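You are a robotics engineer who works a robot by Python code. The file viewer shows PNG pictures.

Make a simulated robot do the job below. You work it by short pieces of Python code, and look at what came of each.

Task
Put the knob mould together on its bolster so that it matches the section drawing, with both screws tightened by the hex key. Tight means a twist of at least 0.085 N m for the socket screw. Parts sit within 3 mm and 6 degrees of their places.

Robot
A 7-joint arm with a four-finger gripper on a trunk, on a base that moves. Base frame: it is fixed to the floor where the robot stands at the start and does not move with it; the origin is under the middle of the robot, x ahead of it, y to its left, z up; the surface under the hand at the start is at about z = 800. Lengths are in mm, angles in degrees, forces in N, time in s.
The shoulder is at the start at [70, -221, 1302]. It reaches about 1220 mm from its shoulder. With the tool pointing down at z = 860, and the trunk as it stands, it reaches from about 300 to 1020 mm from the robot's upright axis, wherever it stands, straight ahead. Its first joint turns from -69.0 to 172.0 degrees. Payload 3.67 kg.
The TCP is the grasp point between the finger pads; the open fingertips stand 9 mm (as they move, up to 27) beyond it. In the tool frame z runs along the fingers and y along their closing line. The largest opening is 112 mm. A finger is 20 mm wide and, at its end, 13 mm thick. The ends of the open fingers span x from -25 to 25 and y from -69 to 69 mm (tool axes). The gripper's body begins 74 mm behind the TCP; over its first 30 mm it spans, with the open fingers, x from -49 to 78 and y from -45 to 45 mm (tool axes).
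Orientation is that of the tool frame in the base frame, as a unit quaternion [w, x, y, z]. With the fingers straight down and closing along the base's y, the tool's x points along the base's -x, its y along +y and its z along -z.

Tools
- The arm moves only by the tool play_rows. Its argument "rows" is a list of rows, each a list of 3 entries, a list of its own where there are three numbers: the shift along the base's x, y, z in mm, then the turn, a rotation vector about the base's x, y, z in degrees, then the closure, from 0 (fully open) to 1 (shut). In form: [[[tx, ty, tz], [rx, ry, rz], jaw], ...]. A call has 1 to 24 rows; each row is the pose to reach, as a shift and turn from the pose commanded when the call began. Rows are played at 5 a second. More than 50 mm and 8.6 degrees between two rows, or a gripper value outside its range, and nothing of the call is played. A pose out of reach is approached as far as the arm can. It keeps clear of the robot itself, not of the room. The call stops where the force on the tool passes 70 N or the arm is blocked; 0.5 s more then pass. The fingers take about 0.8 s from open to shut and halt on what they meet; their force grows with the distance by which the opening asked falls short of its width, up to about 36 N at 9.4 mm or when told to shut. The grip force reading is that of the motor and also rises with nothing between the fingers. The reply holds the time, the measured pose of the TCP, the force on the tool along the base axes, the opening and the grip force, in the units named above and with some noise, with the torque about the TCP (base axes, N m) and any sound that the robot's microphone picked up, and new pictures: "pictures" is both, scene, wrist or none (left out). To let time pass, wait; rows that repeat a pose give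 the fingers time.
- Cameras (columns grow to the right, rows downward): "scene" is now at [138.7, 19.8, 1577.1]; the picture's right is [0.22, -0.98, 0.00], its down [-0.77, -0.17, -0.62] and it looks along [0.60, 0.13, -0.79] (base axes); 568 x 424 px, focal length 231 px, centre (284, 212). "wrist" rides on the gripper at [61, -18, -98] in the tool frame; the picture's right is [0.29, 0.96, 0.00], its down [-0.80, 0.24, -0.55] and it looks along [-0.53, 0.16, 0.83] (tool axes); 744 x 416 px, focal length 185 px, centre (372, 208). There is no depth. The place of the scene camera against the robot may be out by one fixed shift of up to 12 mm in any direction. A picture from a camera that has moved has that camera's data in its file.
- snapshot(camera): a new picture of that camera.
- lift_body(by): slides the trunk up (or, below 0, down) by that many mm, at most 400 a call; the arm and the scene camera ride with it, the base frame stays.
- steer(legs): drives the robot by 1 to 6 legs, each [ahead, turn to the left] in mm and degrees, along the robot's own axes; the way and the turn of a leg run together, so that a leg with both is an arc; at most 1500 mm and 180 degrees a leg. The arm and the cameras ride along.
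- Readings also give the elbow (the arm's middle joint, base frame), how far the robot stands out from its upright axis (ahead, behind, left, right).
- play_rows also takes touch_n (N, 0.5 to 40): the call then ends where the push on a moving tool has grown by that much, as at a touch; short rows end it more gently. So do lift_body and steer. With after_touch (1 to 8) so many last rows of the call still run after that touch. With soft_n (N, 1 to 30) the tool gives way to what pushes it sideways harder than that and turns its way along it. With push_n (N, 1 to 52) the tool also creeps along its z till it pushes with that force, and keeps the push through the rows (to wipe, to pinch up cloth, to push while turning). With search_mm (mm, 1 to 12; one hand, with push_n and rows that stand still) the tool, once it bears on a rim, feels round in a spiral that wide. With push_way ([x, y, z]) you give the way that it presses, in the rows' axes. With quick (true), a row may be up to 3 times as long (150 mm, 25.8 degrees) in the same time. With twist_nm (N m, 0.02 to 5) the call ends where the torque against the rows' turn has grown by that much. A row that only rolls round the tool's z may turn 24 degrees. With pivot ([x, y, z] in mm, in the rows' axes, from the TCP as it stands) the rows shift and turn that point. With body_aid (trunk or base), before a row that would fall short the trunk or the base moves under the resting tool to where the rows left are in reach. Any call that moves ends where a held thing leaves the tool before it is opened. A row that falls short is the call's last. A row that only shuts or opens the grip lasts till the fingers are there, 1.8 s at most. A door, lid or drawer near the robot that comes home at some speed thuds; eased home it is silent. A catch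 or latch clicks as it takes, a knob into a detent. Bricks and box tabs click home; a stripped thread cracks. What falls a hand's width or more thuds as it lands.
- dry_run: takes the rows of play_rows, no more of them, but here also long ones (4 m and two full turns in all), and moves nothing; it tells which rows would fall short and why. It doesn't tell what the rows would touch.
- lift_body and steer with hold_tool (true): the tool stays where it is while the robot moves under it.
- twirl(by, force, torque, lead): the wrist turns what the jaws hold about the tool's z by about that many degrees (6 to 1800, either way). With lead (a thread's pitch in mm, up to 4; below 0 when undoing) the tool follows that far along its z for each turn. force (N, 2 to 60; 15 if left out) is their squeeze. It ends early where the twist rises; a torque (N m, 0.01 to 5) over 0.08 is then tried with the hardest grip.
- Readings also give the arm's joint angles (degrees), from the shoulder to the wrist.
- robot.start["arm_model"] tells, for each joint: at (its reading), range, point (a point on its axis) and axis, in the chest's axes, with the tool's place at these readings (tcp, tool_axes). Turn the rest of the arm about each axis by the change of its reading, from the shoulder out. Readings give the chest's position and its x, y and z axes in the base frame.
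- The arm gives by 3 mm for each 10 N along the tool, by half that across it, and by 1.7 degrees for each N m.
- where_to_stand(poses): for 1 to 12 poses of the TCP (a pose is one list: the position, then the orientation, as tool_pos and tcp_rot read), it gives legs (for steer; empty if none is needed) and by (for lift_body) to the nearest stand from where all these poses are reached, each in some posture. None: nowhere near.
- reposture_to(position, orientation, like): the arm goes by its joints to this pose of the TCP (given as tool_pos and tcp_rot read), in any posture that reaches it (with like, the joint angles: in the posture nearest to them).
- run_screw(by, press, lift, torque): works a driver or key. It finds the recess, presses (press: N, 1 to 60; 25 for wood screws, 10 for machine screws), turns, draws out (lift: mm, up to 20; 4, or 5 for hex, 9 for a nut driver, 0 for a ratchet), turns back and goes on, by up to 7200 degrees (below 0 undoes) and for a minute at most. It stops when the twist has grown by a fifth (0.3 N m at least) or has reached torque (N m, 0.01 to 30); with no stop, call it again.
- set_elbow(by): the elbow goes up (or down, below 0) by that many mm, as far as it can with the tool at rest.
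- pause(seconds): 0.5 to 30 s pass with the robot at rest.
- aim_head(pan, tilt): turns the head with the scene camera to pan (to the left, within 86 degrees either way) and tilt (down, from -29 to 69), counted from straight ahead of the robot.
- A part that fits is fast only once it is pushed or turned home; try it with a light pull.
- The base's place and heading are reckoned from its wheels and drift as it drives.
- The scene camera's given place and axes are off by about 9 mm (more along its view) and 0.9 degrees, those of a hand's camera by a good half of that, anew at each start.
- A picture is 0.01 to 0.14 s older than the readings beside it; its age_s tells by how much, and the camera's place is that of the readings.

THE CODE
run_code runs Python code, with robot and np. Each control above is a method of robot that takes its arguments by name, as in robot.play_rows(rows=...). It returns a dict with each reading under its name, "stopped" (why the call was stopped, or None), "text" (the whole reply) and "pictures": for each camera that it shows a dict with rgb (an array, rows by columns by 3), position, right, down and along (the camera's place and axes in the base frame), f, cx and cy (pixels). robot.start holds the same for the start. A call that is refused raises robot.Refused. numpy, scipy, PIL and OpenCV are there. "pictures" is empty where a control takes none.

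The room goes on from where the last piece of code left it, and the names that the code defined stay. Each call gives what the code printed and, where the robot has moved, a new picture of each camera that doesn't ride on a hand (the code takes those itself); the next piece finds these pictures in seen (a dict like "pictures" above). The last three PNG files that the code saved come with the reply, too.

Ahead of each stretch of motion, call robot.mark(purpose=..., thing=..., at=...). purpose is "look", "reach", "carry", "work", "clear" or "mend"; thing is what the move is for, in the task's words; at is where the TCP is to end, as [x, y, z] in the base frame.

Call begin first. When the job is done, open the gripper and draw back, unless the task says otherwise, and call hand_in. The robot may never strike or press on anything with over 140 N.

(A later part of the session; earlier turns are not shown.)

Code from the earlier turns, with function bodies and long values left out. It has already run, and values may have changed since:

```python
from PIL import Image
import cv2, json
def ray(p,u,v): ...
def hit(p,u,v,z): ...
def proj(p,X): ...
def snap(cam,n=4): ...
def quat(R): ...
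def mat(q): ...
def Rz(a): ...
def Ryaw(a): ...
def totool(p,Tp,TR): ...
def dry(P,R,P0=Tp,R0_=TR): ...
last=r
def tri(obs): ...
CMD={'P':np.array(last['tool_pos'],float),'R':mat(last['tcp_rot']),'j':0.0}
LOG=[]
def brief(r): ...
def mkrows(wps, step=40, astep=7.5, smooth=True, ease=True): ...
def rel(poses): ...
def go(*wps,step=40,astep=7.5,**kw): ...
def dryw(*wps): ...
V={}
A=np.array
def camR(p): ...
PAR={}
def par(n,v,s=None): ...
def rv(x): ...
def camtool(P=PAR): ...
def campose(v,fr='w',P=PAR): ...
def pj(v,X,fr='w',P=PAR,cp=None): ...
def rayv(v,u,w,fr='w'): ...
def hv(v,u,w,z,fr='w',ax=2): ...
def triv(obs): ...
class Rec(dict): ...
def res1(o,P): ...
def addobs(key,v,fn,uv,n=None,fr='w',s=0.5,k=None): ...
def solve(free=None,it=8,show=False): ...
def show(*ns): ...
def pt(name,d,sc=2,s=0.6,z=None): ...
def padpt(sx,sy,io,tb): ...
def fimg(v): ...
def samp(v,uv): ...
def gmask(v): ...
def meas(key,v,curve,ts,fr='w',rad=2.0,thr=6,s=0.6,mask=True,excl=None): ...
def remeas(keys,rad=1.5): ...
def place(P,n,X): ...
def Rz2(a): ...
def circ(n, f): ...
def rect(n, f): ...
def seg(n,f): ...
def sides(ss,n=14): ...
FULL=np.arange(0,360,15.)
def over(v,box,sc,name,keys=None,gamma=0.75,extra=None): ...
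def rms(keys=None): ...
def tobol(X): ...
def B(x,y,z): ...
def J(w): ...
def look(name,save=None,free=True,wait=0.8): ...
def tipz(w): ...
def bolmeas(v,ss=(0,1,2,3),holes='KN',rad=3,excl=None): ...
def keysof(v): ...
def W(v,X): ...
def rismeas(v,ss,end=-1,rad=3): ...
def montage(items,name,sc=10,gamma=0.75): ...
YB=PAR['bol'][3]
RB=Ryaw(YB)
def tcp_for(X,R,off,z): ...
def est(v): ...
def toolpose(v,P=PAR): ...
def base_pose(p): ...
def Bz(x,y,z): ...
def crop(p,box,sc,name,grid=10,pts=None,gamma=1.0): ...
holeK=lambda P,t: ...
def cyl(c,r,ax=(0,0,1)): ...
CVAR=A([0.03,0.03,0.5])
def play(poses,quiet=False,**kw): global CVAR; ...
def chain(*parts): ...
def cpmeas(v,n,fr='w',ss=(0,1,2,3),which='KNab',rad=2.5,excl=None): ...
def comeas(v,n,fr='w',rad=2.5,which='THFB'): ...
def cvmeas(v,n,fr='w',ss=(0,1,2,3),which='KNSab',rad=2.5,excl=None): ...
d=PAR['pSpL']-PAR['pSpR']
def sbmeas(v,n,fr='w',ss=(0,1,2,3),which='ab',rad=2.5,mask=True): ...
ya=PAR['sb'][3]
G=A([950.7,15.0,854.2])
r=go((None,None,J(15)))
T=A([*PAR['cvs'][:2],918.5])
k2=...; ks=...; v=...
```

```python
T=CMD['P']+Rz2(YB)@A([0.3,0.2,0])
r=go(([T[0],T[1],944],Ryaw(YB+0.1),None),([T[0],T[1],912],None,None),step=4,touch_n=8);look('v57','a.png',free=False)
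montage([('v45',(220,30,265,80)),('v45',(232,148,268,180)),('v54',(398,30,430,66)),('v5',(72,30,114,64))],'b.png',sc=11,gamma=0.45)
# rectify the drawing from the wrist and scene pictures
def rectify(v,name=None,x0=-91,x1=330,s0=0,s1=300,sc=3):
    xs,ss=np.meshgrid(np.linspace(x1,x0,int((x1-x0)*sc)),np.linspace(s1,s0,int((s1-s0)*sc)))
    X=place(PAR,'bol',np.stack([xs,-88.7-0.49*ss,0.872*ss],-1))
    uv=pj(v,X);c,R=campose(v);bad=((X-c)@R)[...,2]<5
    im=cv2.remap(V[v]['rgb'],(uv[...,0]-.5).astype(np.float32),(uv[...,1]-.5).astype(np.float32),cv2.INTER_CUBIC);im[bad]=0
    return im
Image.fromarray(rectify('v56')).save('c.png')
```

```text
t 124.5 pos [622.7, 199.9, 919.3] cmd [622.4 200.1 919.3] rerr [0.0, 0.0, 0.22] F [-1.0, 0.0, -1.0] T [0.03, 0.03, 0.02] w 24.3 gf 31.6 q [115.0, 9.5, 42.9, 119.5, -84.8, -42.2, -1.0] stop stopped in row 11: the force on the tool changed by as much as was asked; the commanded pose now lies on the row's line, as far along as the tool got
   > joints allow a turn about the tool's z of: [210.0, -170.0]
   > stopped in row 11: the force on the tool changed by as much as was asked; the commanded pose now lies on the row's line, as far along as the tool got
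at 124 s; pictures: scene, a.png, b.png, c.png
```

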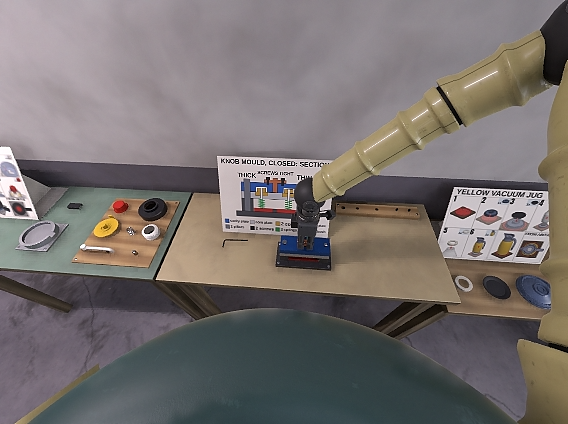

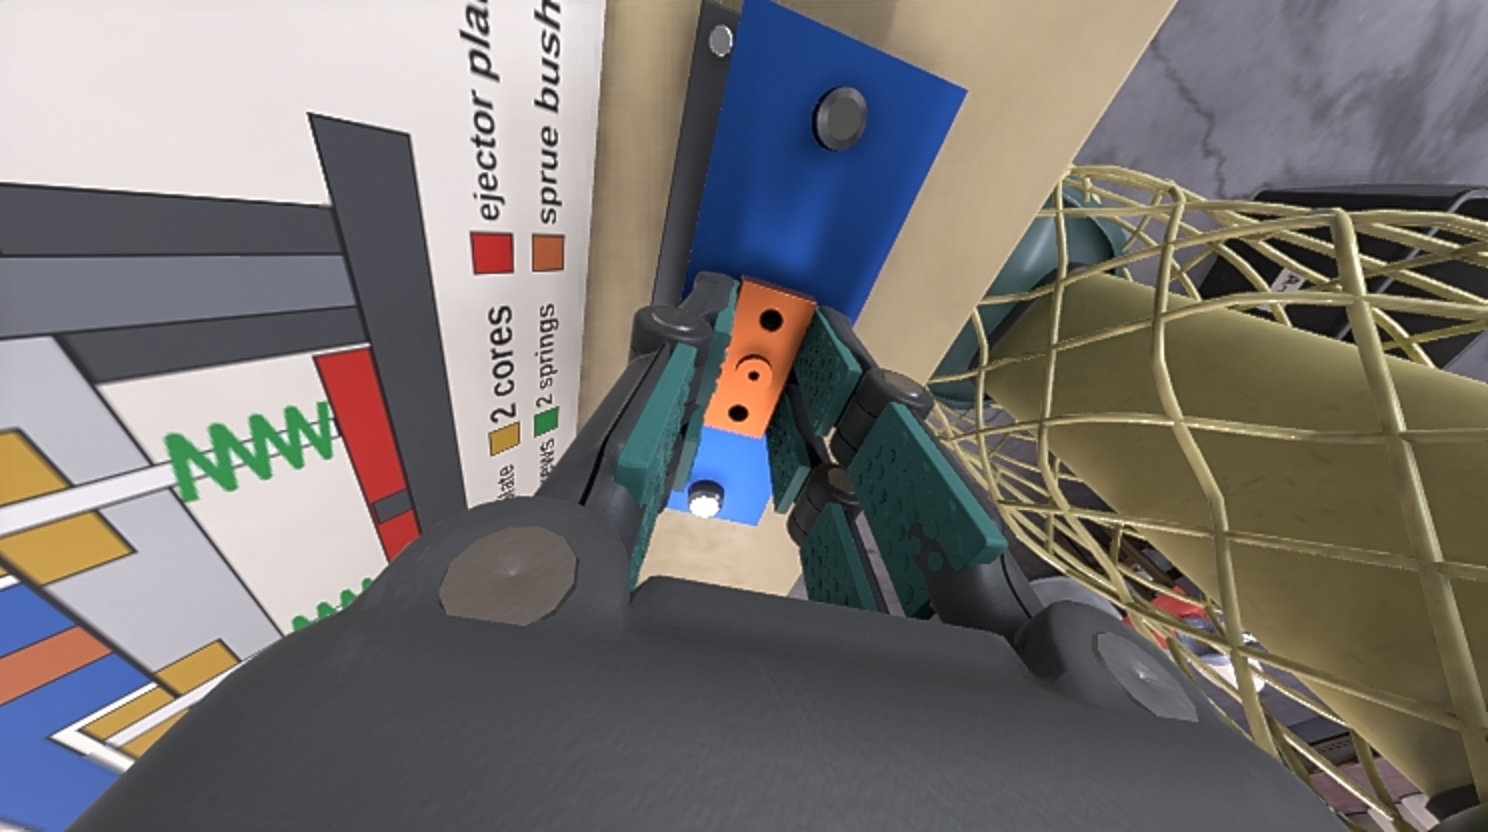

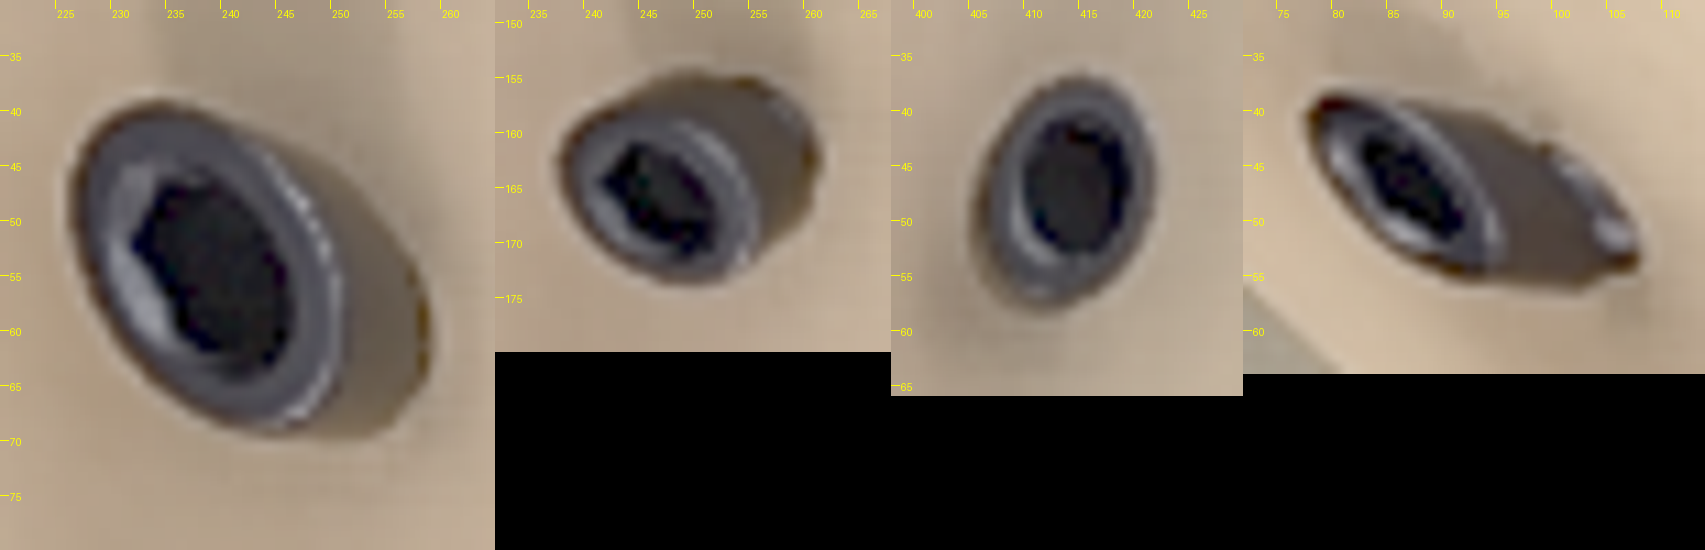

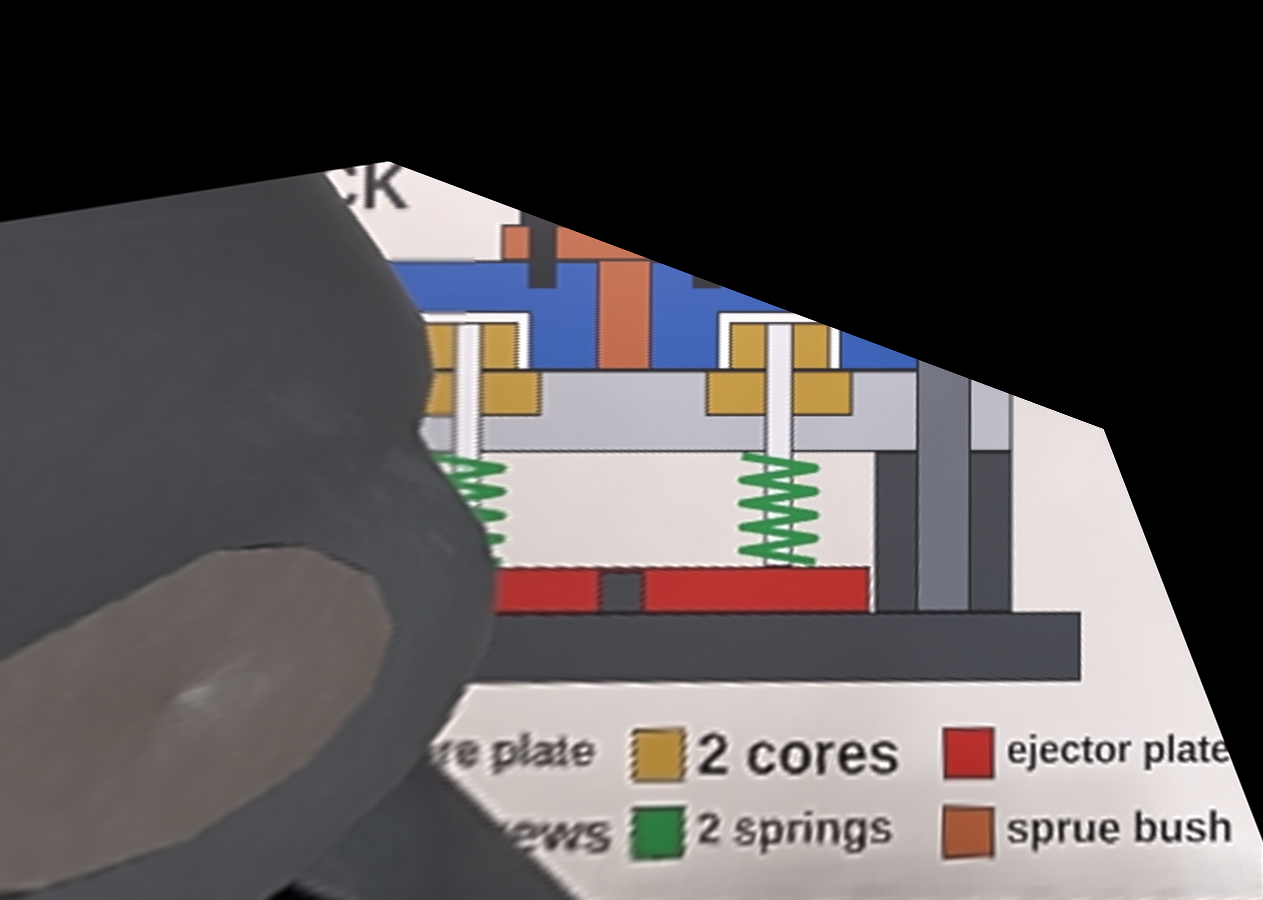

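```python
pt('sc1',dict(v45=(246.9,166),v54=(414.8,47),v4=(54.5,15.7)),sc=1,s=0.6);pt('sc2',dict(v45=(238.6,54.6),v5=(86.8,46.9)),sc=1,s=0.6)
solve(['sc1','sc2']);show('sc1','sc2')
robot.mark(purpose='clear',thing='sprue bush',at=(CMD['P']+[0,0,30]).tolist())
go((None,None,J(36)),quiet=True);look('v58')
SX=17
G=tcp_for(PAR['sc1'],RB,[SX,0,0],855)
robot.mark(purpose='reach',thing='screw',at=G.tolist())
go((CMD['P']+[0,0,20],None,None),(Bz(-18,-3,946),RB,None),(Bz(-135,-55,940),None,J(28)),(G+[-18,10,48],None,J(26)),(G+[0,0,22],None,None));look('v59','a.png')
v='v58';par('sbs',[*PAR['cvs'][:2],898.3,YB],[1,1,1,2])
ks=sbmeas(v,'sbs')+cvmeas(v,'cvs',which='',ss=(1,2,3))+bolmeas(v,(3,),'');solve(['sbs','@'+v]);remeas(ks,1.3);solve();show('sbs','cvs');est(v)
montage([('v59',(365,135,405,175),[pj('v59',PAR['sc1'])]),('v59',(390,60,440,110),[pj('v59',PAR['sc2'])])],'b.png',sc=16,gamma=0.45)
```

```text
sc1 [982.67, -59.64, 831.9] +- [0.23, 0.19, 0.31]
sc2 [1002.15, -105.23, 831.87] +- [0.31, 0.19, 0.44]
t 128.5 pos [975.8, -43.6, 877.5] cmd [976.  -44.  877.2] rerr [0.35, 0.32, 0.32] F [0.3, -0.6, 0.0] T [0.01, 0.01, 0.0] w 26.9 gf 0.0 q [105.8, 34.2, 39.0, 86.1, -69.2, -50.6, -59.7] stop None
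   > joints allow a turn about the tool's z of: [310.0, -110.0]
sbs [622.66, 199.68, 898.28, 113.23] +- [0.29, 0.31, 0.56, 0.26]
cvs [622.73, 199.94, 890.18, 113.16] +- [0.24, 0.28, 0.52, 0.13]
v58 tp [ 0.7 -0.4 -0.6] [0.0, 0.0, 0.22] cam [-0.7 -0.3  0.4] [-0.02, 0.09, 0.06] fit [-0.5 -0.  -0.2] [0.01, 0.1, 0.07]
at 128 s; pictures: scene, a.png, b.png
```

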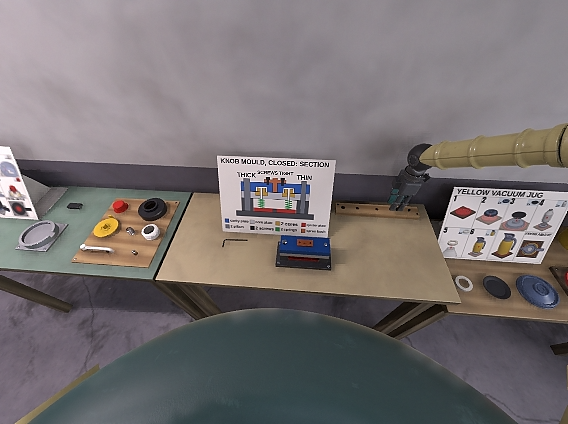

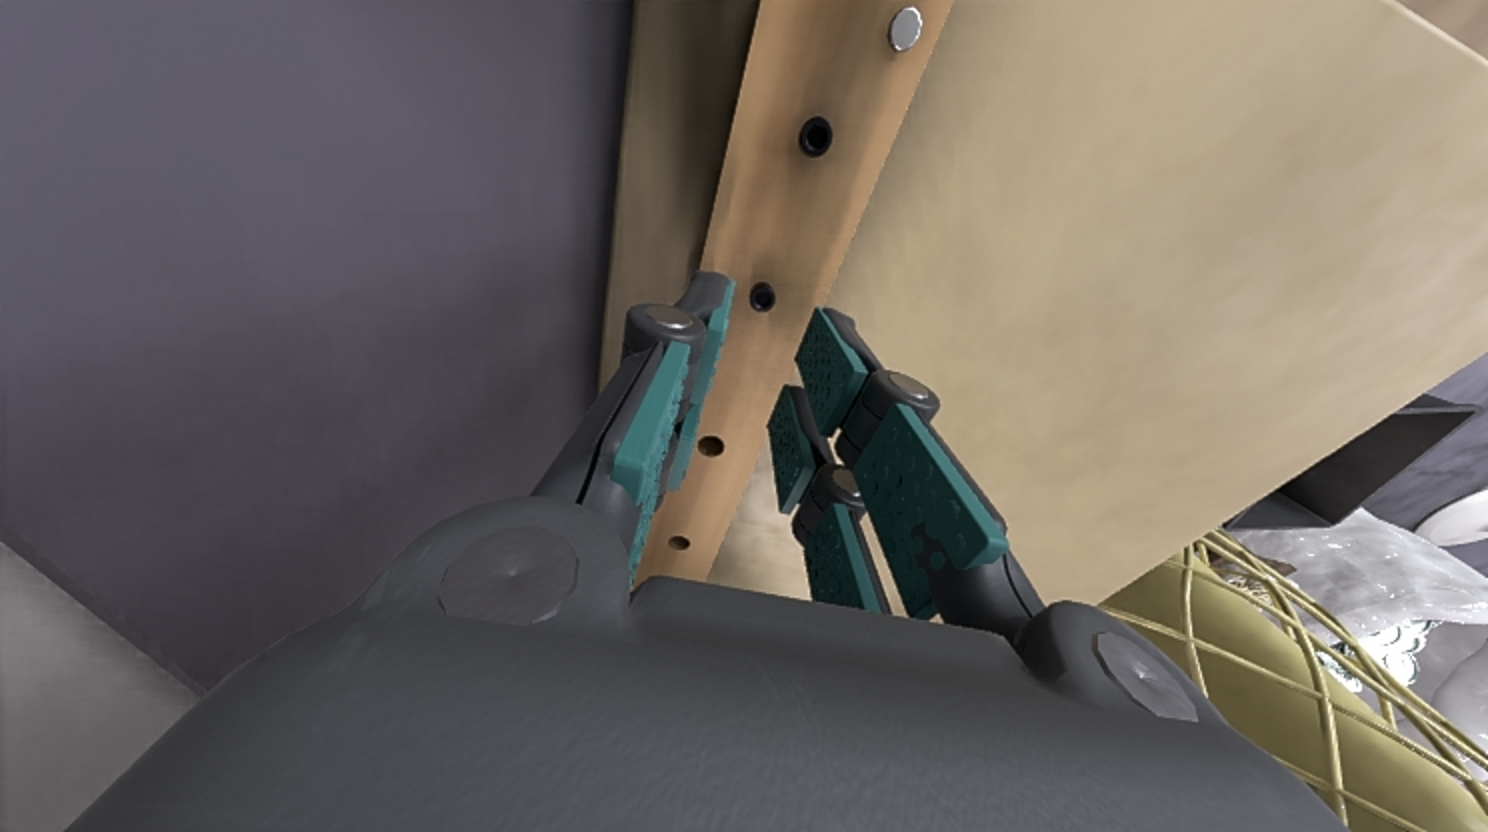

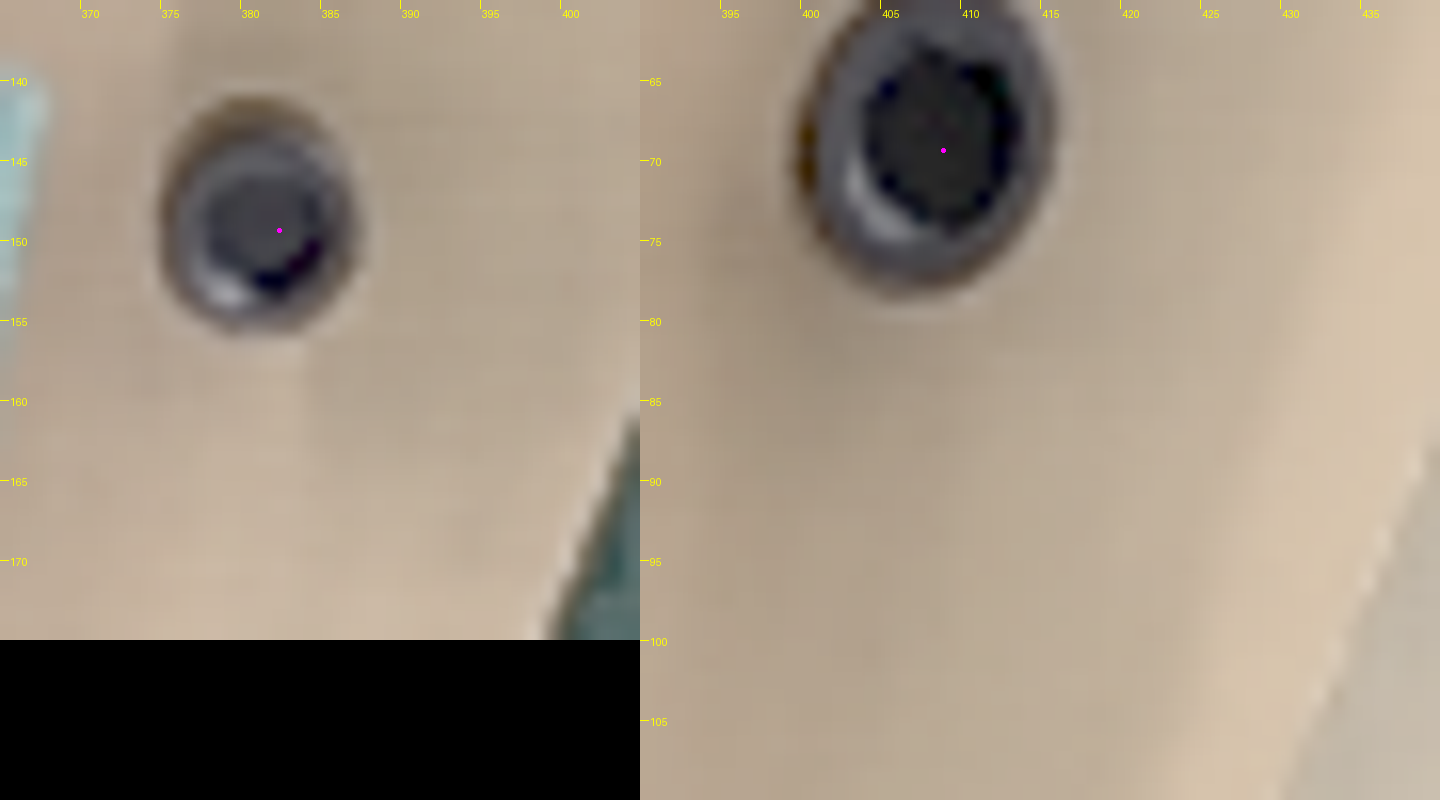

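```python
pt('sc1',dict(v59=(381.4,149.6)),sc=1,s=0.4);pt('sc2',dict(v59=(408.5,68.3)),sc=1,s=0.5);solve(['@v59','sc1','sc2']);est('v59');show('sc1','sc2')
x=hv('v59',381.4,149.6,toolpose('v59')[0][2]-PAR['sc1'][2],'t');print(x)
G=CMD['P']+RB@A([x[0]-SX,x[1],0]);G[2]=852.2
go((G,None,None),step=14,quiet=True); r=go((None,None,J(3)));look('v60')
montage([('v60',(365,135,405,185),[pj('v60',[SX,0,20.3],'t')])],'b.png',sc=16,gamma=0.45)
HR=place(PAR,'sbs',A([-18,0,0.]));HL=place(PAR,'sbs',A([18,0,0.]))
w=[(G+[0,0,30],None,0),(Bz(-135,-55,960),Ryaw(170),0),(tcp_for(HR,Ryaw(240),[SX,0,0],935),Ryaw(240),0)]+[(tcp_for(HR,Ryaw(a),[SX,0,0],930),Ryaw(a),0) for a in(150,60,-20,-50)]
print(dryw(*w))
```

```text
v59 tp [-0.2  0.4  0.3] [0.35, 0.32, 0.32] cam [-1.2 -0.7  0.9] [0.36, 0.19, 0.21] fit [-0.9 -0.2 -0. ] [0.18, 0.16, 0.12]
sc1 [982.74, -59.48, 831.96] +- [0.2, 0.17, 0.28]
sc2 [1002.29, -105.14, 831.68] +- [0.25, 0.17, 0.38]
[17.  -1.2 45.2]
t 130.4 pos [976.3, -44.1, 852.2] cmd [977.  -43.5 852.1] rerr [0.13, 0.19, 0.16] F [-0.4, 0.1, 1.3] T [-0.05, -0.01, -0.02] w 10.1 gf 20.4 q [103.9, 33.3, 38.5, 84.7, -69.3, -48.9, -59.9] stop None
   > mean force: [0.0, -0.32, 0.44]
   > joints allow a turn about the tool's z of: [310.0, -110.0]
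every row is in reach
at 130 s; pictures: scene, b.png
```

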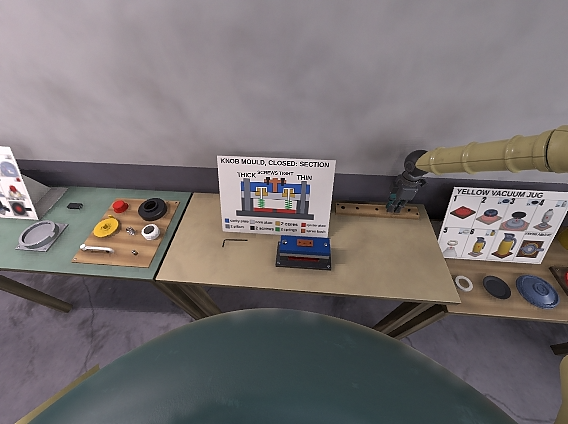

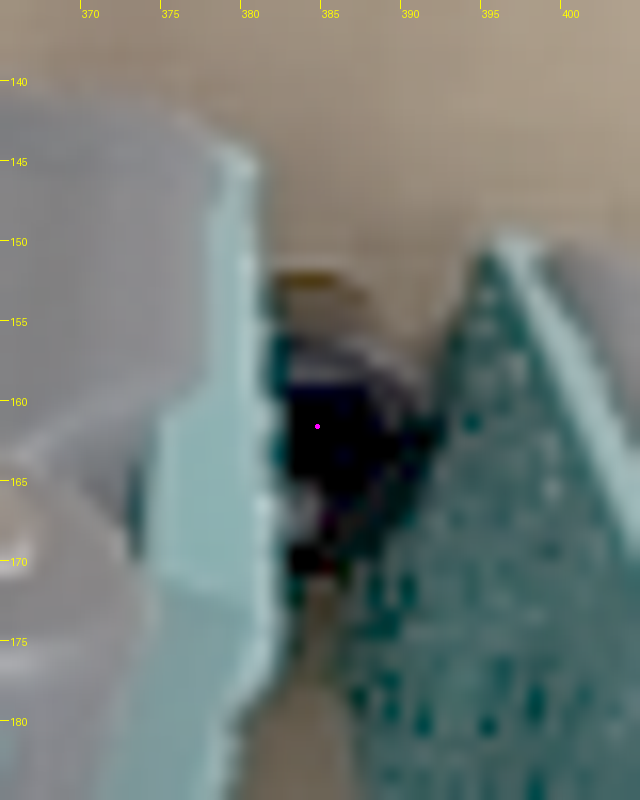

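```python
sT=hv('v60',384.7,163.3,20.3,'t');print(sT)
S1X=16.2;A0=240
T=tcp_for(HR,Ryaw(A0),[S1X,0,0],930.5)
robot.mark(purpose='carry',thing='screw',at=T.tolist())
play(chain(([(G+[0,0,22],None,None)],dict(step=11,ease=False)),([(G+[-14,8,45],Ryaw(YB+5),None),(Bz(-150,-55,950),Ryaw(190),None),(Bz(-50,-2,958),Ryaw(232),None),(T+[0,0,22],Ryaw(A0),None),(T+[0,0,13],None,None)],dict(astep=8.4))));look('v61','a.png')
v='v61';ks=cvmeas(v,'cvs',which='',rad=3)+sbmeas(v,'sbs',which='a');solve(['@'+v]);remeas(ks,1.3);solve(['@'+v]);est(v);rms(ks)
def inT(v,X):
    t,R=toolpose(v);return (A(X,float)-t)@R
print('hole in tool',inT(v,HR))
montage([(v,(365,130,405,180),list(pj(v,cyl(HR,3.35)))),(v,(365,130,405,180),list(pj(v,cyl([S1X,0,40.3],3),'t'))),(v,(365,130,405,180))],'b.png',sc=14,gamma=0.45)
```

```text
[16.   0.2 20.3]
t 134.8 pos [622.0, 169.3, 943.9] cmd [621.7 169.1 943.6] rerr [-0.04, -0.16, 0.0] F [0.3, -0.2, 0.0] T [0.02, -0.03, 0.01] w 10.1 gf 21.1 q [111.8, 18.7, 49.2, 123.4, -89.4, -51.4, -127.8] stop None
   > joints allow a turn about the tool's z of: [300.0, -40.0]
v61 tp [0.3 0.2 0.3] [-0.04, -0.16, 0.0] cam [ 0.3 -0.8 -0.1] [0.03, -0.1, -0.01] fit [ 0.2  0.6 -0.4] [0.04, -0.05, -0.07]
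{('cvsR', 'v61'): (23, -0.02, 0.09), ('sbsR', 'v61'): (24, -0.54, 0.54), ('sbsa', 'v61'): (24, 0.05, 0.21)}
hole in tool [15.5  0.  44.9]
at 135 s; pictures: scene, a.png, b.png
```

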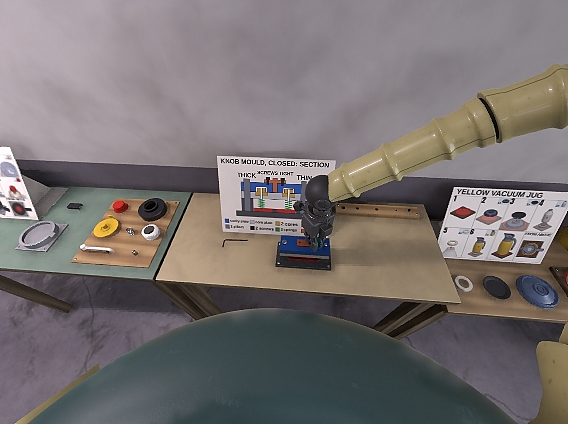

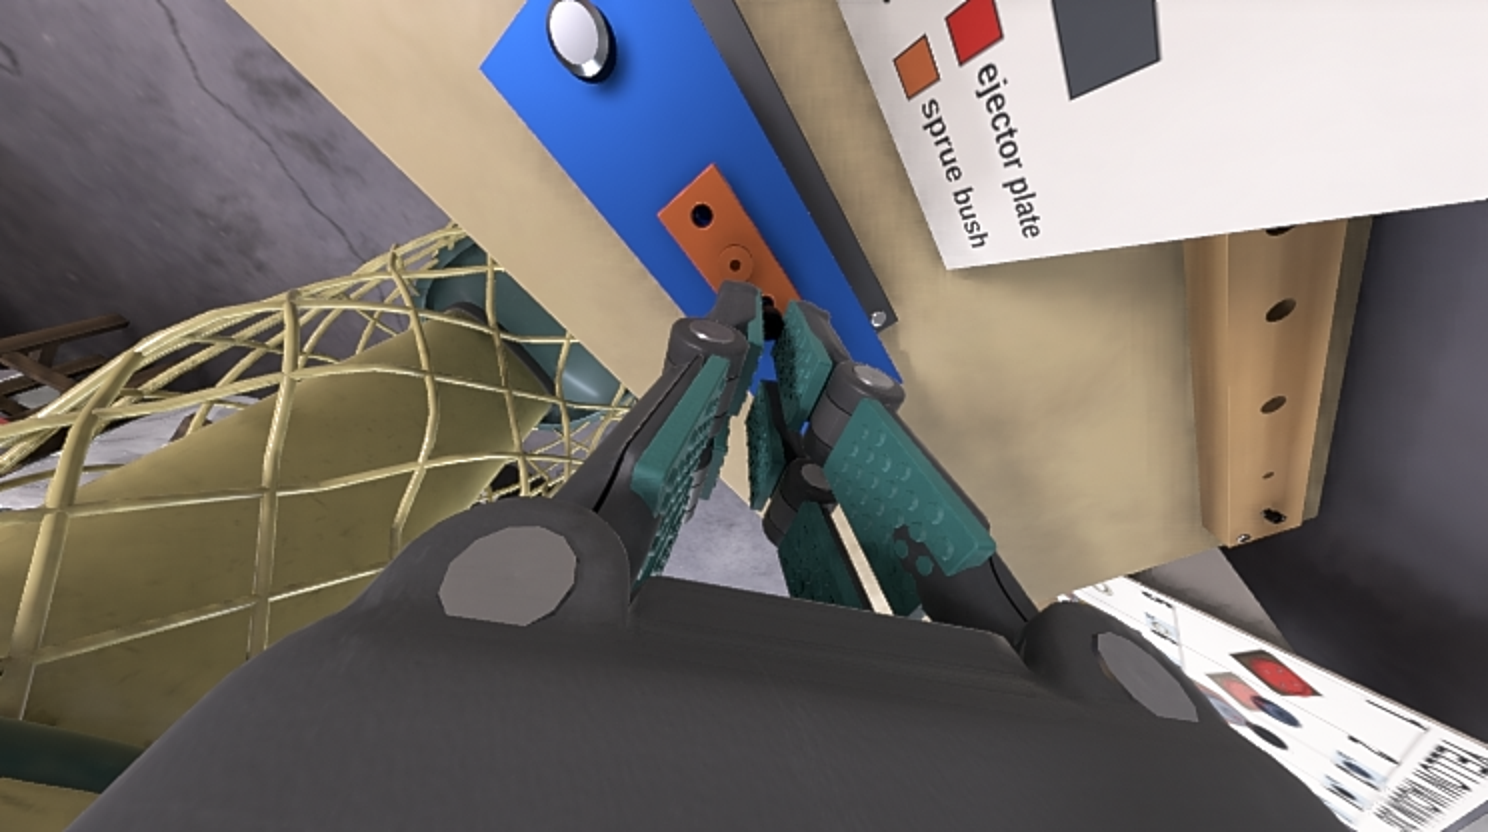

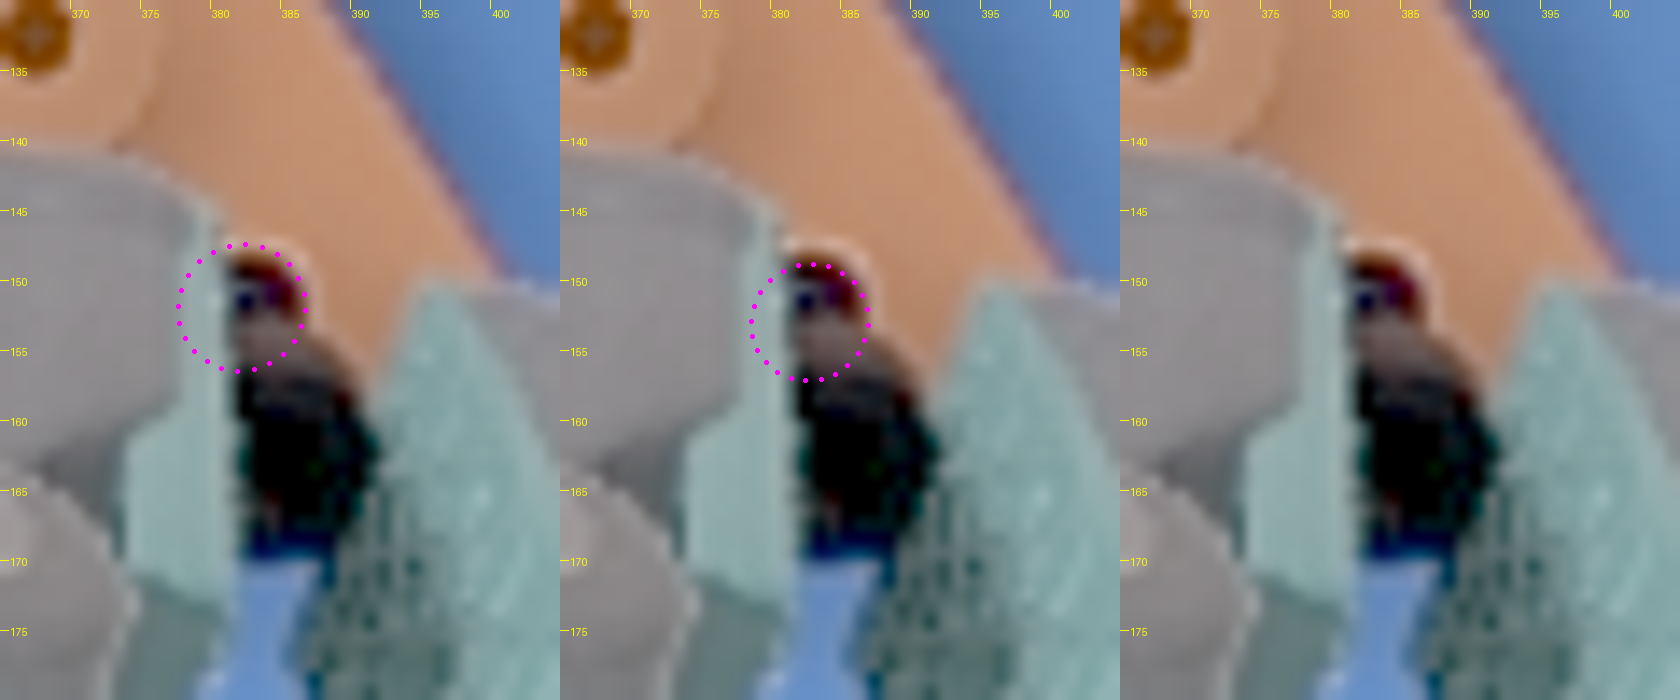

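```python
T=CMD['P']+CMD['R']@A([-0.2,-0.1,0]);T[2]=924
r=go((T,None,None),step=2,touch_n=4);look('v62',free=False)
v='v62';ks=cvmeas(v,'cvs',which='',rad=3)+sbmeas(v,'sbs',which='a');solve(['@'+v]);remeas(ks,1.3);solve(['@'+v]);est(v);print('hole in tool',inT(v,HR))
montage([('v61',(365,130,405,180)),(v,(365,130,405,180))],'b.png',sc=14,gamma=0.45)
```

```text
t 137.3 pos [621.8, 168.7, 930.5] cmd [621.5 169.  930.5] rerr [0.16, -0.04, -0.16] F [-0.6, -1.6, 2.8] T [0.05, 0.04, 0.01] w 10.1 gf 21.4 q [111.0, 18.2, 48.2, 122.9, -90.6, -50.4, -127.2] stop stopped in row 10: the force on the tool changed by as much as was asked; the commanded pose now lies on the row's line, as far along as the tool got
   > joints allow a turn about the tool's z of: [300.0, -40.0]
   > stopped in row 10: the force on the tool changed by as much as was asked; the commanded pose now lies on the row's line, as far along as the tool got
v62 tp [ 0.3 -0.3 -0. ] [0.16, -0.04, -0.16] cam [ 1.  -2.2 -0.4] [0.14, -0.07, -0.03] fit [ 0.7 -0.2 -0.5] [0.13, -0.01, -0.14]
hole in tool [16.1 -0.7 31.8]
at 137 s; pictures: scene, b.png
```

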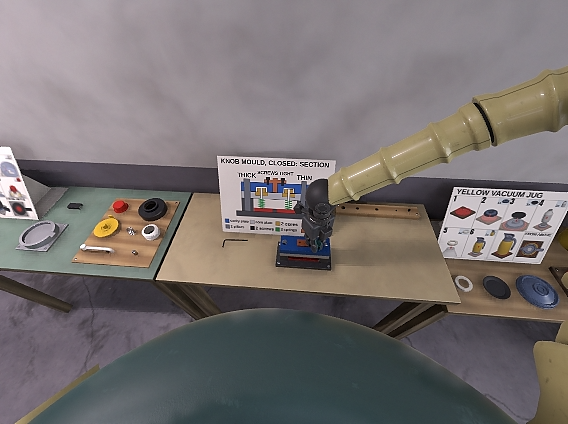

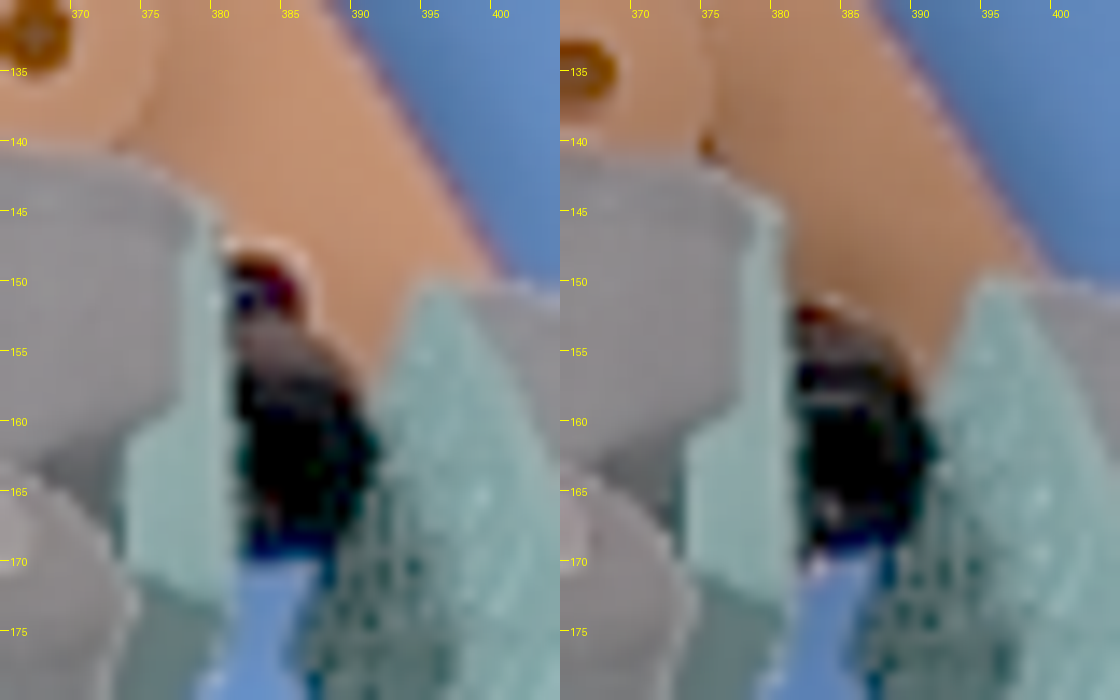

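```python
def yawof(R=None):
    R=CMD['R'] if R is None else R
    return (np.degrees(np.arctan2(-R[1,0],-R[0,0]))+70)%360-70
def orbit(off,deg,dz,step=8.5,hold=0,quiet=False,shift=(0,0),**kw):
    global last,CVAR
    n=int(np.ceil(abs(deg)/step));assert n+hold<=24
    pv=CMD['R']@A(off,float);sh=A([shift[0],shift[1],dz],float)
    rows=[[(sh*(i/n)).tolist(),[0,0,deg*i/n],CMD['j']] for i in range(1,n+1)];rows+=[rows[-1]]*hold
    r=robot.play_rows(rows=rows,pivot=pv.tolist(),**kw);last=r;f=1.0
    if r['stopped']:
        got=(yawof(mat(r['tcp_rot']))-yawof()-deg/2+180)%360-180+deg/2;f=got/deg;CVAR=np.maximum(CVAR,0.3)
    CMD['P']=CMD['P']+pv+sh*f-Rz2(deg*f)@pv;CMD['R']=Rz2(deg*f)@CMD['R'];LOG.append((None if r['stopped'] else dict(CMD),r))
    if not quiet: print('yaw',round(yawof(),1),end=' ');brief(r)
    return r
robot.mark(purpose='work',thing='screw',at=tcp_for(HR,Ryaw(-20),[16,0,0],929).tolist())
r=orbit([16,0,0],-130,-0.7,twist_nm=0.15);look('v63',free=False)
v='v63';ks=cvmeas(v,'cvs',which='',rad=3)+sbmeas(v,'sbs',which='a');solve(['@'+v]);remeas(ks,1.3);solve(['@'+v]);est(v);print('hole in tool',inT(v,HR))
montage([('v62',(365,130,405,180)),(v,(365,130,405,180))],'b.png',sc=14,gamma=0.45)
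```

```text
yaw 149.6 t 141.8 pos [616.0, 190.4, 930.7] cmd [615.7 191.  930. ] rerr [0.42, 0.24, -0.0] F [0.1, 0.1, 0.8] T [0.1, 0.0, -0.01] w 10.1 gf 20.9 q [110.5, 16.0, 49.5, 121.5, -89.5, -50.4, -36.2] stop stopped in row 13: the torque grew by the amount asked; the commanded pose is now the measured one
   > joints allow a turn about the tool's z of: [250.0, -130.0]
   > stopped in row 13: the torque grew by the amount asked; the commanded pose is now the measured one
v63 tp [ 0.3 -0.6  0.7] [0.42, 0.24, -0.0] cam [-0.2 -1.2  0.3] [0.38, 0.12, 0.01] fit [0.2 0.3 0.1] [0.41, 0.15, 0.09]
hole in tool [16.3  0.3 31.7]
at 142 s; pictures: scene, b.png
```

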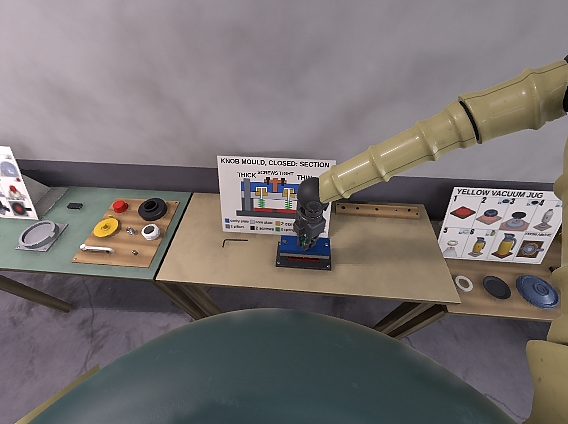

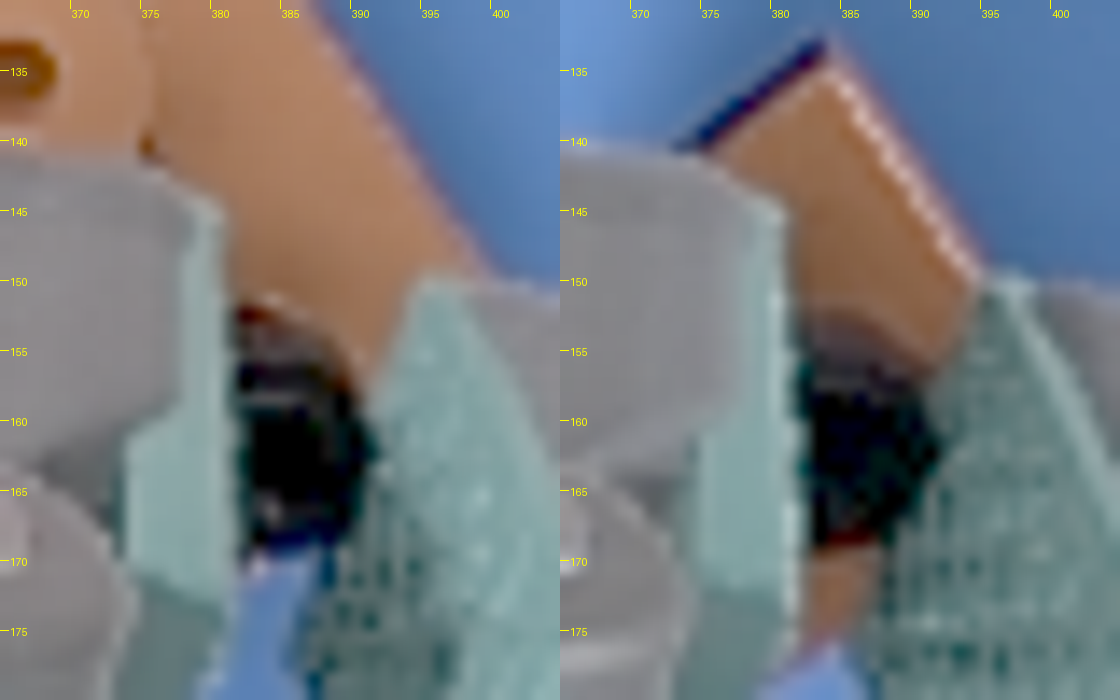

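```python
CMD['R']=rv([0.25,0.1,0])@CMD['R'];CMD['P']=CMD['P']+[0.2,0,0.2]
def ppose(X,off,a,z,j=None): return (tcp_for(X,Ryaw(a),off,z),Ryaw(a),CMD['j'] if j is None else j)
r=play([ppose(HR,[16,0,0],a,929.4) for a in(142,134,126,126)],twist_nm=0.25)
```

```text
t 143.0 pos [619.5, 196.2, 931.2] cmd [620.4 196.1 929.4] rerr [-0.25, 0.26, 0.25] F [-0.7, -0.7, 3.6] T [-0.01, 0.01, 0.02] w 10.1 gf 21.2 q [110.5, 15.3, 49.5, 120.4, -88.2, -50.6, -13.8] stop None
   > joints allow a turn about the tool's z of: [230.0, -150.0]
at 143 s; pictures: scene
```

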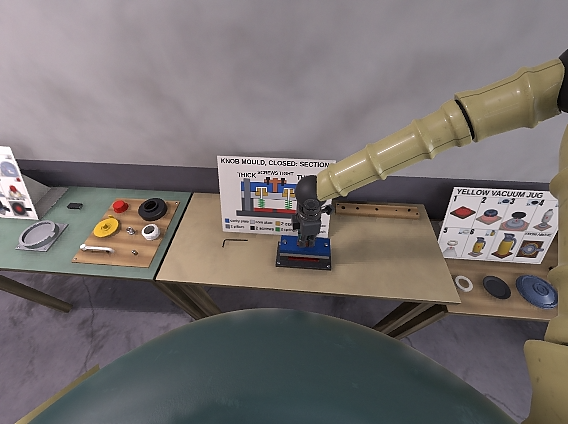

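```python
aa=np.linspace(126,-20,19)[1:];zz=np.linspace(929.4,929.0,19)[1:]
r=play([ppose(HR,[16,0,0],a,z) for a,z in zip(aa,zz)],twist_nm=0.3);look('v64',free=False)
v='v64';ks=cvmeas(v,'cvs',which='',rad=3)+sbmeas(v,'sbs',which='a');solve(['@'+v]);remeas(ks,1.3);solve(['@'+v]);est(v);print('hole in tool',inT(v,HR))
if not r['stopped']:
    P=CMD['P']+[0,0,2.5];r=play([(P,CMD['R'],CMD['j'])]*2)
```

```text
t 148.3 pos [645.2, 176.4, 929.8] cmd [644.8 177.7 929. ] rerr [0.32, -0.17, 0.08] F [1.7, -1.8, 3.1] T [0.01, 0.01, 0.05] w 9.4 gf 20.7 q [112.8, 16.3, 45.9, 120.0, -87.1, -47.6, 129.1] stop None
   > joints allow a turn about the tool's z of: [40.0, -300.0]
v64 tp [ 0.4 -1.3  0.8] [0.32, -0.17, 0.08] cam [ 0.7 -1.9  1.2] [0.18, -0.07, -0.03] fit [-0.8 -0.4  0.7] [0.3, -0.08, 0.29]
hole in tool [15.4  0.6 31.5]
t 148.7 pos [645.1, 176.6, 929.9] cmd [644.8 177.7 931.5] rerr [0.21, -0.15, 0.08] F [0.6, -0.2, -4.8] T [0.03, -0.06, -0.01] w 9.4 gf 21.2 q [112.9, 16.2, 45.9, 120.1, -87.2, -47.6, 129.3] stop None
   > joints allow a turn about the tool's z of: [40.0, -300.0]
at 149 s; pictures: scene
```

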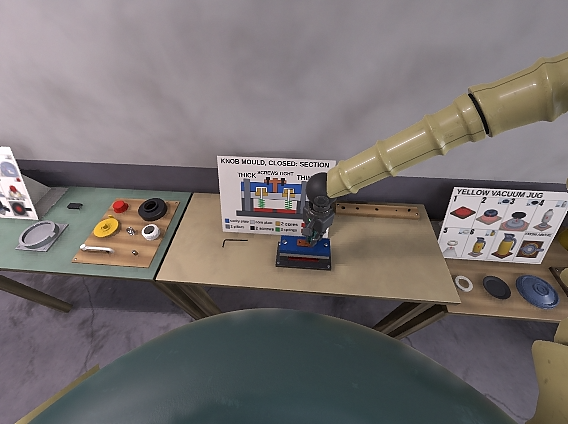

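```python
robot.mark(purpose='clear',thing='screw',at=(CMD['P']+[0,0,20]).tolist())
go((CMD['P']-[0,0,1],None,J(26)),quiet=True);look('v65')
AP=80
G=tcp_for(PAR['sc2'],Ryaw(AP),[SX,0,0],855)
robot.mark(purpose='reach',thing='screw',at=G.tolist())
go((CMD['P']+[0,0,18],None,None),(Bz(-135,-45,948),Ryaw(10),None),(G+[-18,10,48],Ryaw(AP-3),None),(G+[0,0,22],Ryaw(AP),None),astep=8.4);look('v66','a.png')
montage([('v65',(365,140,405,180)),('v66',(365,135,405,175),[pj('v66',PAR['sc2'])])],'b.png',sc=16,gamma=0.45)
```

```text
t 152.8 pos [1005.2, -89.6, 876.5] cmd [1005.2  -88.8  876.8] rerr [-0.13, 0.34, 0.18] F [0.2, -0.6, 0.2] T [-0.03, 0.0, 0.02] w 26.0 gf 0.1 q [101.1, 39.8, 46.9, 81.9, -74.1, -56.7, -30.8] stop None
   > joints allow a turn about the tool's z of: [280.0, -140.0]
at 153 s; pictures: scene, a.png, b.png
```

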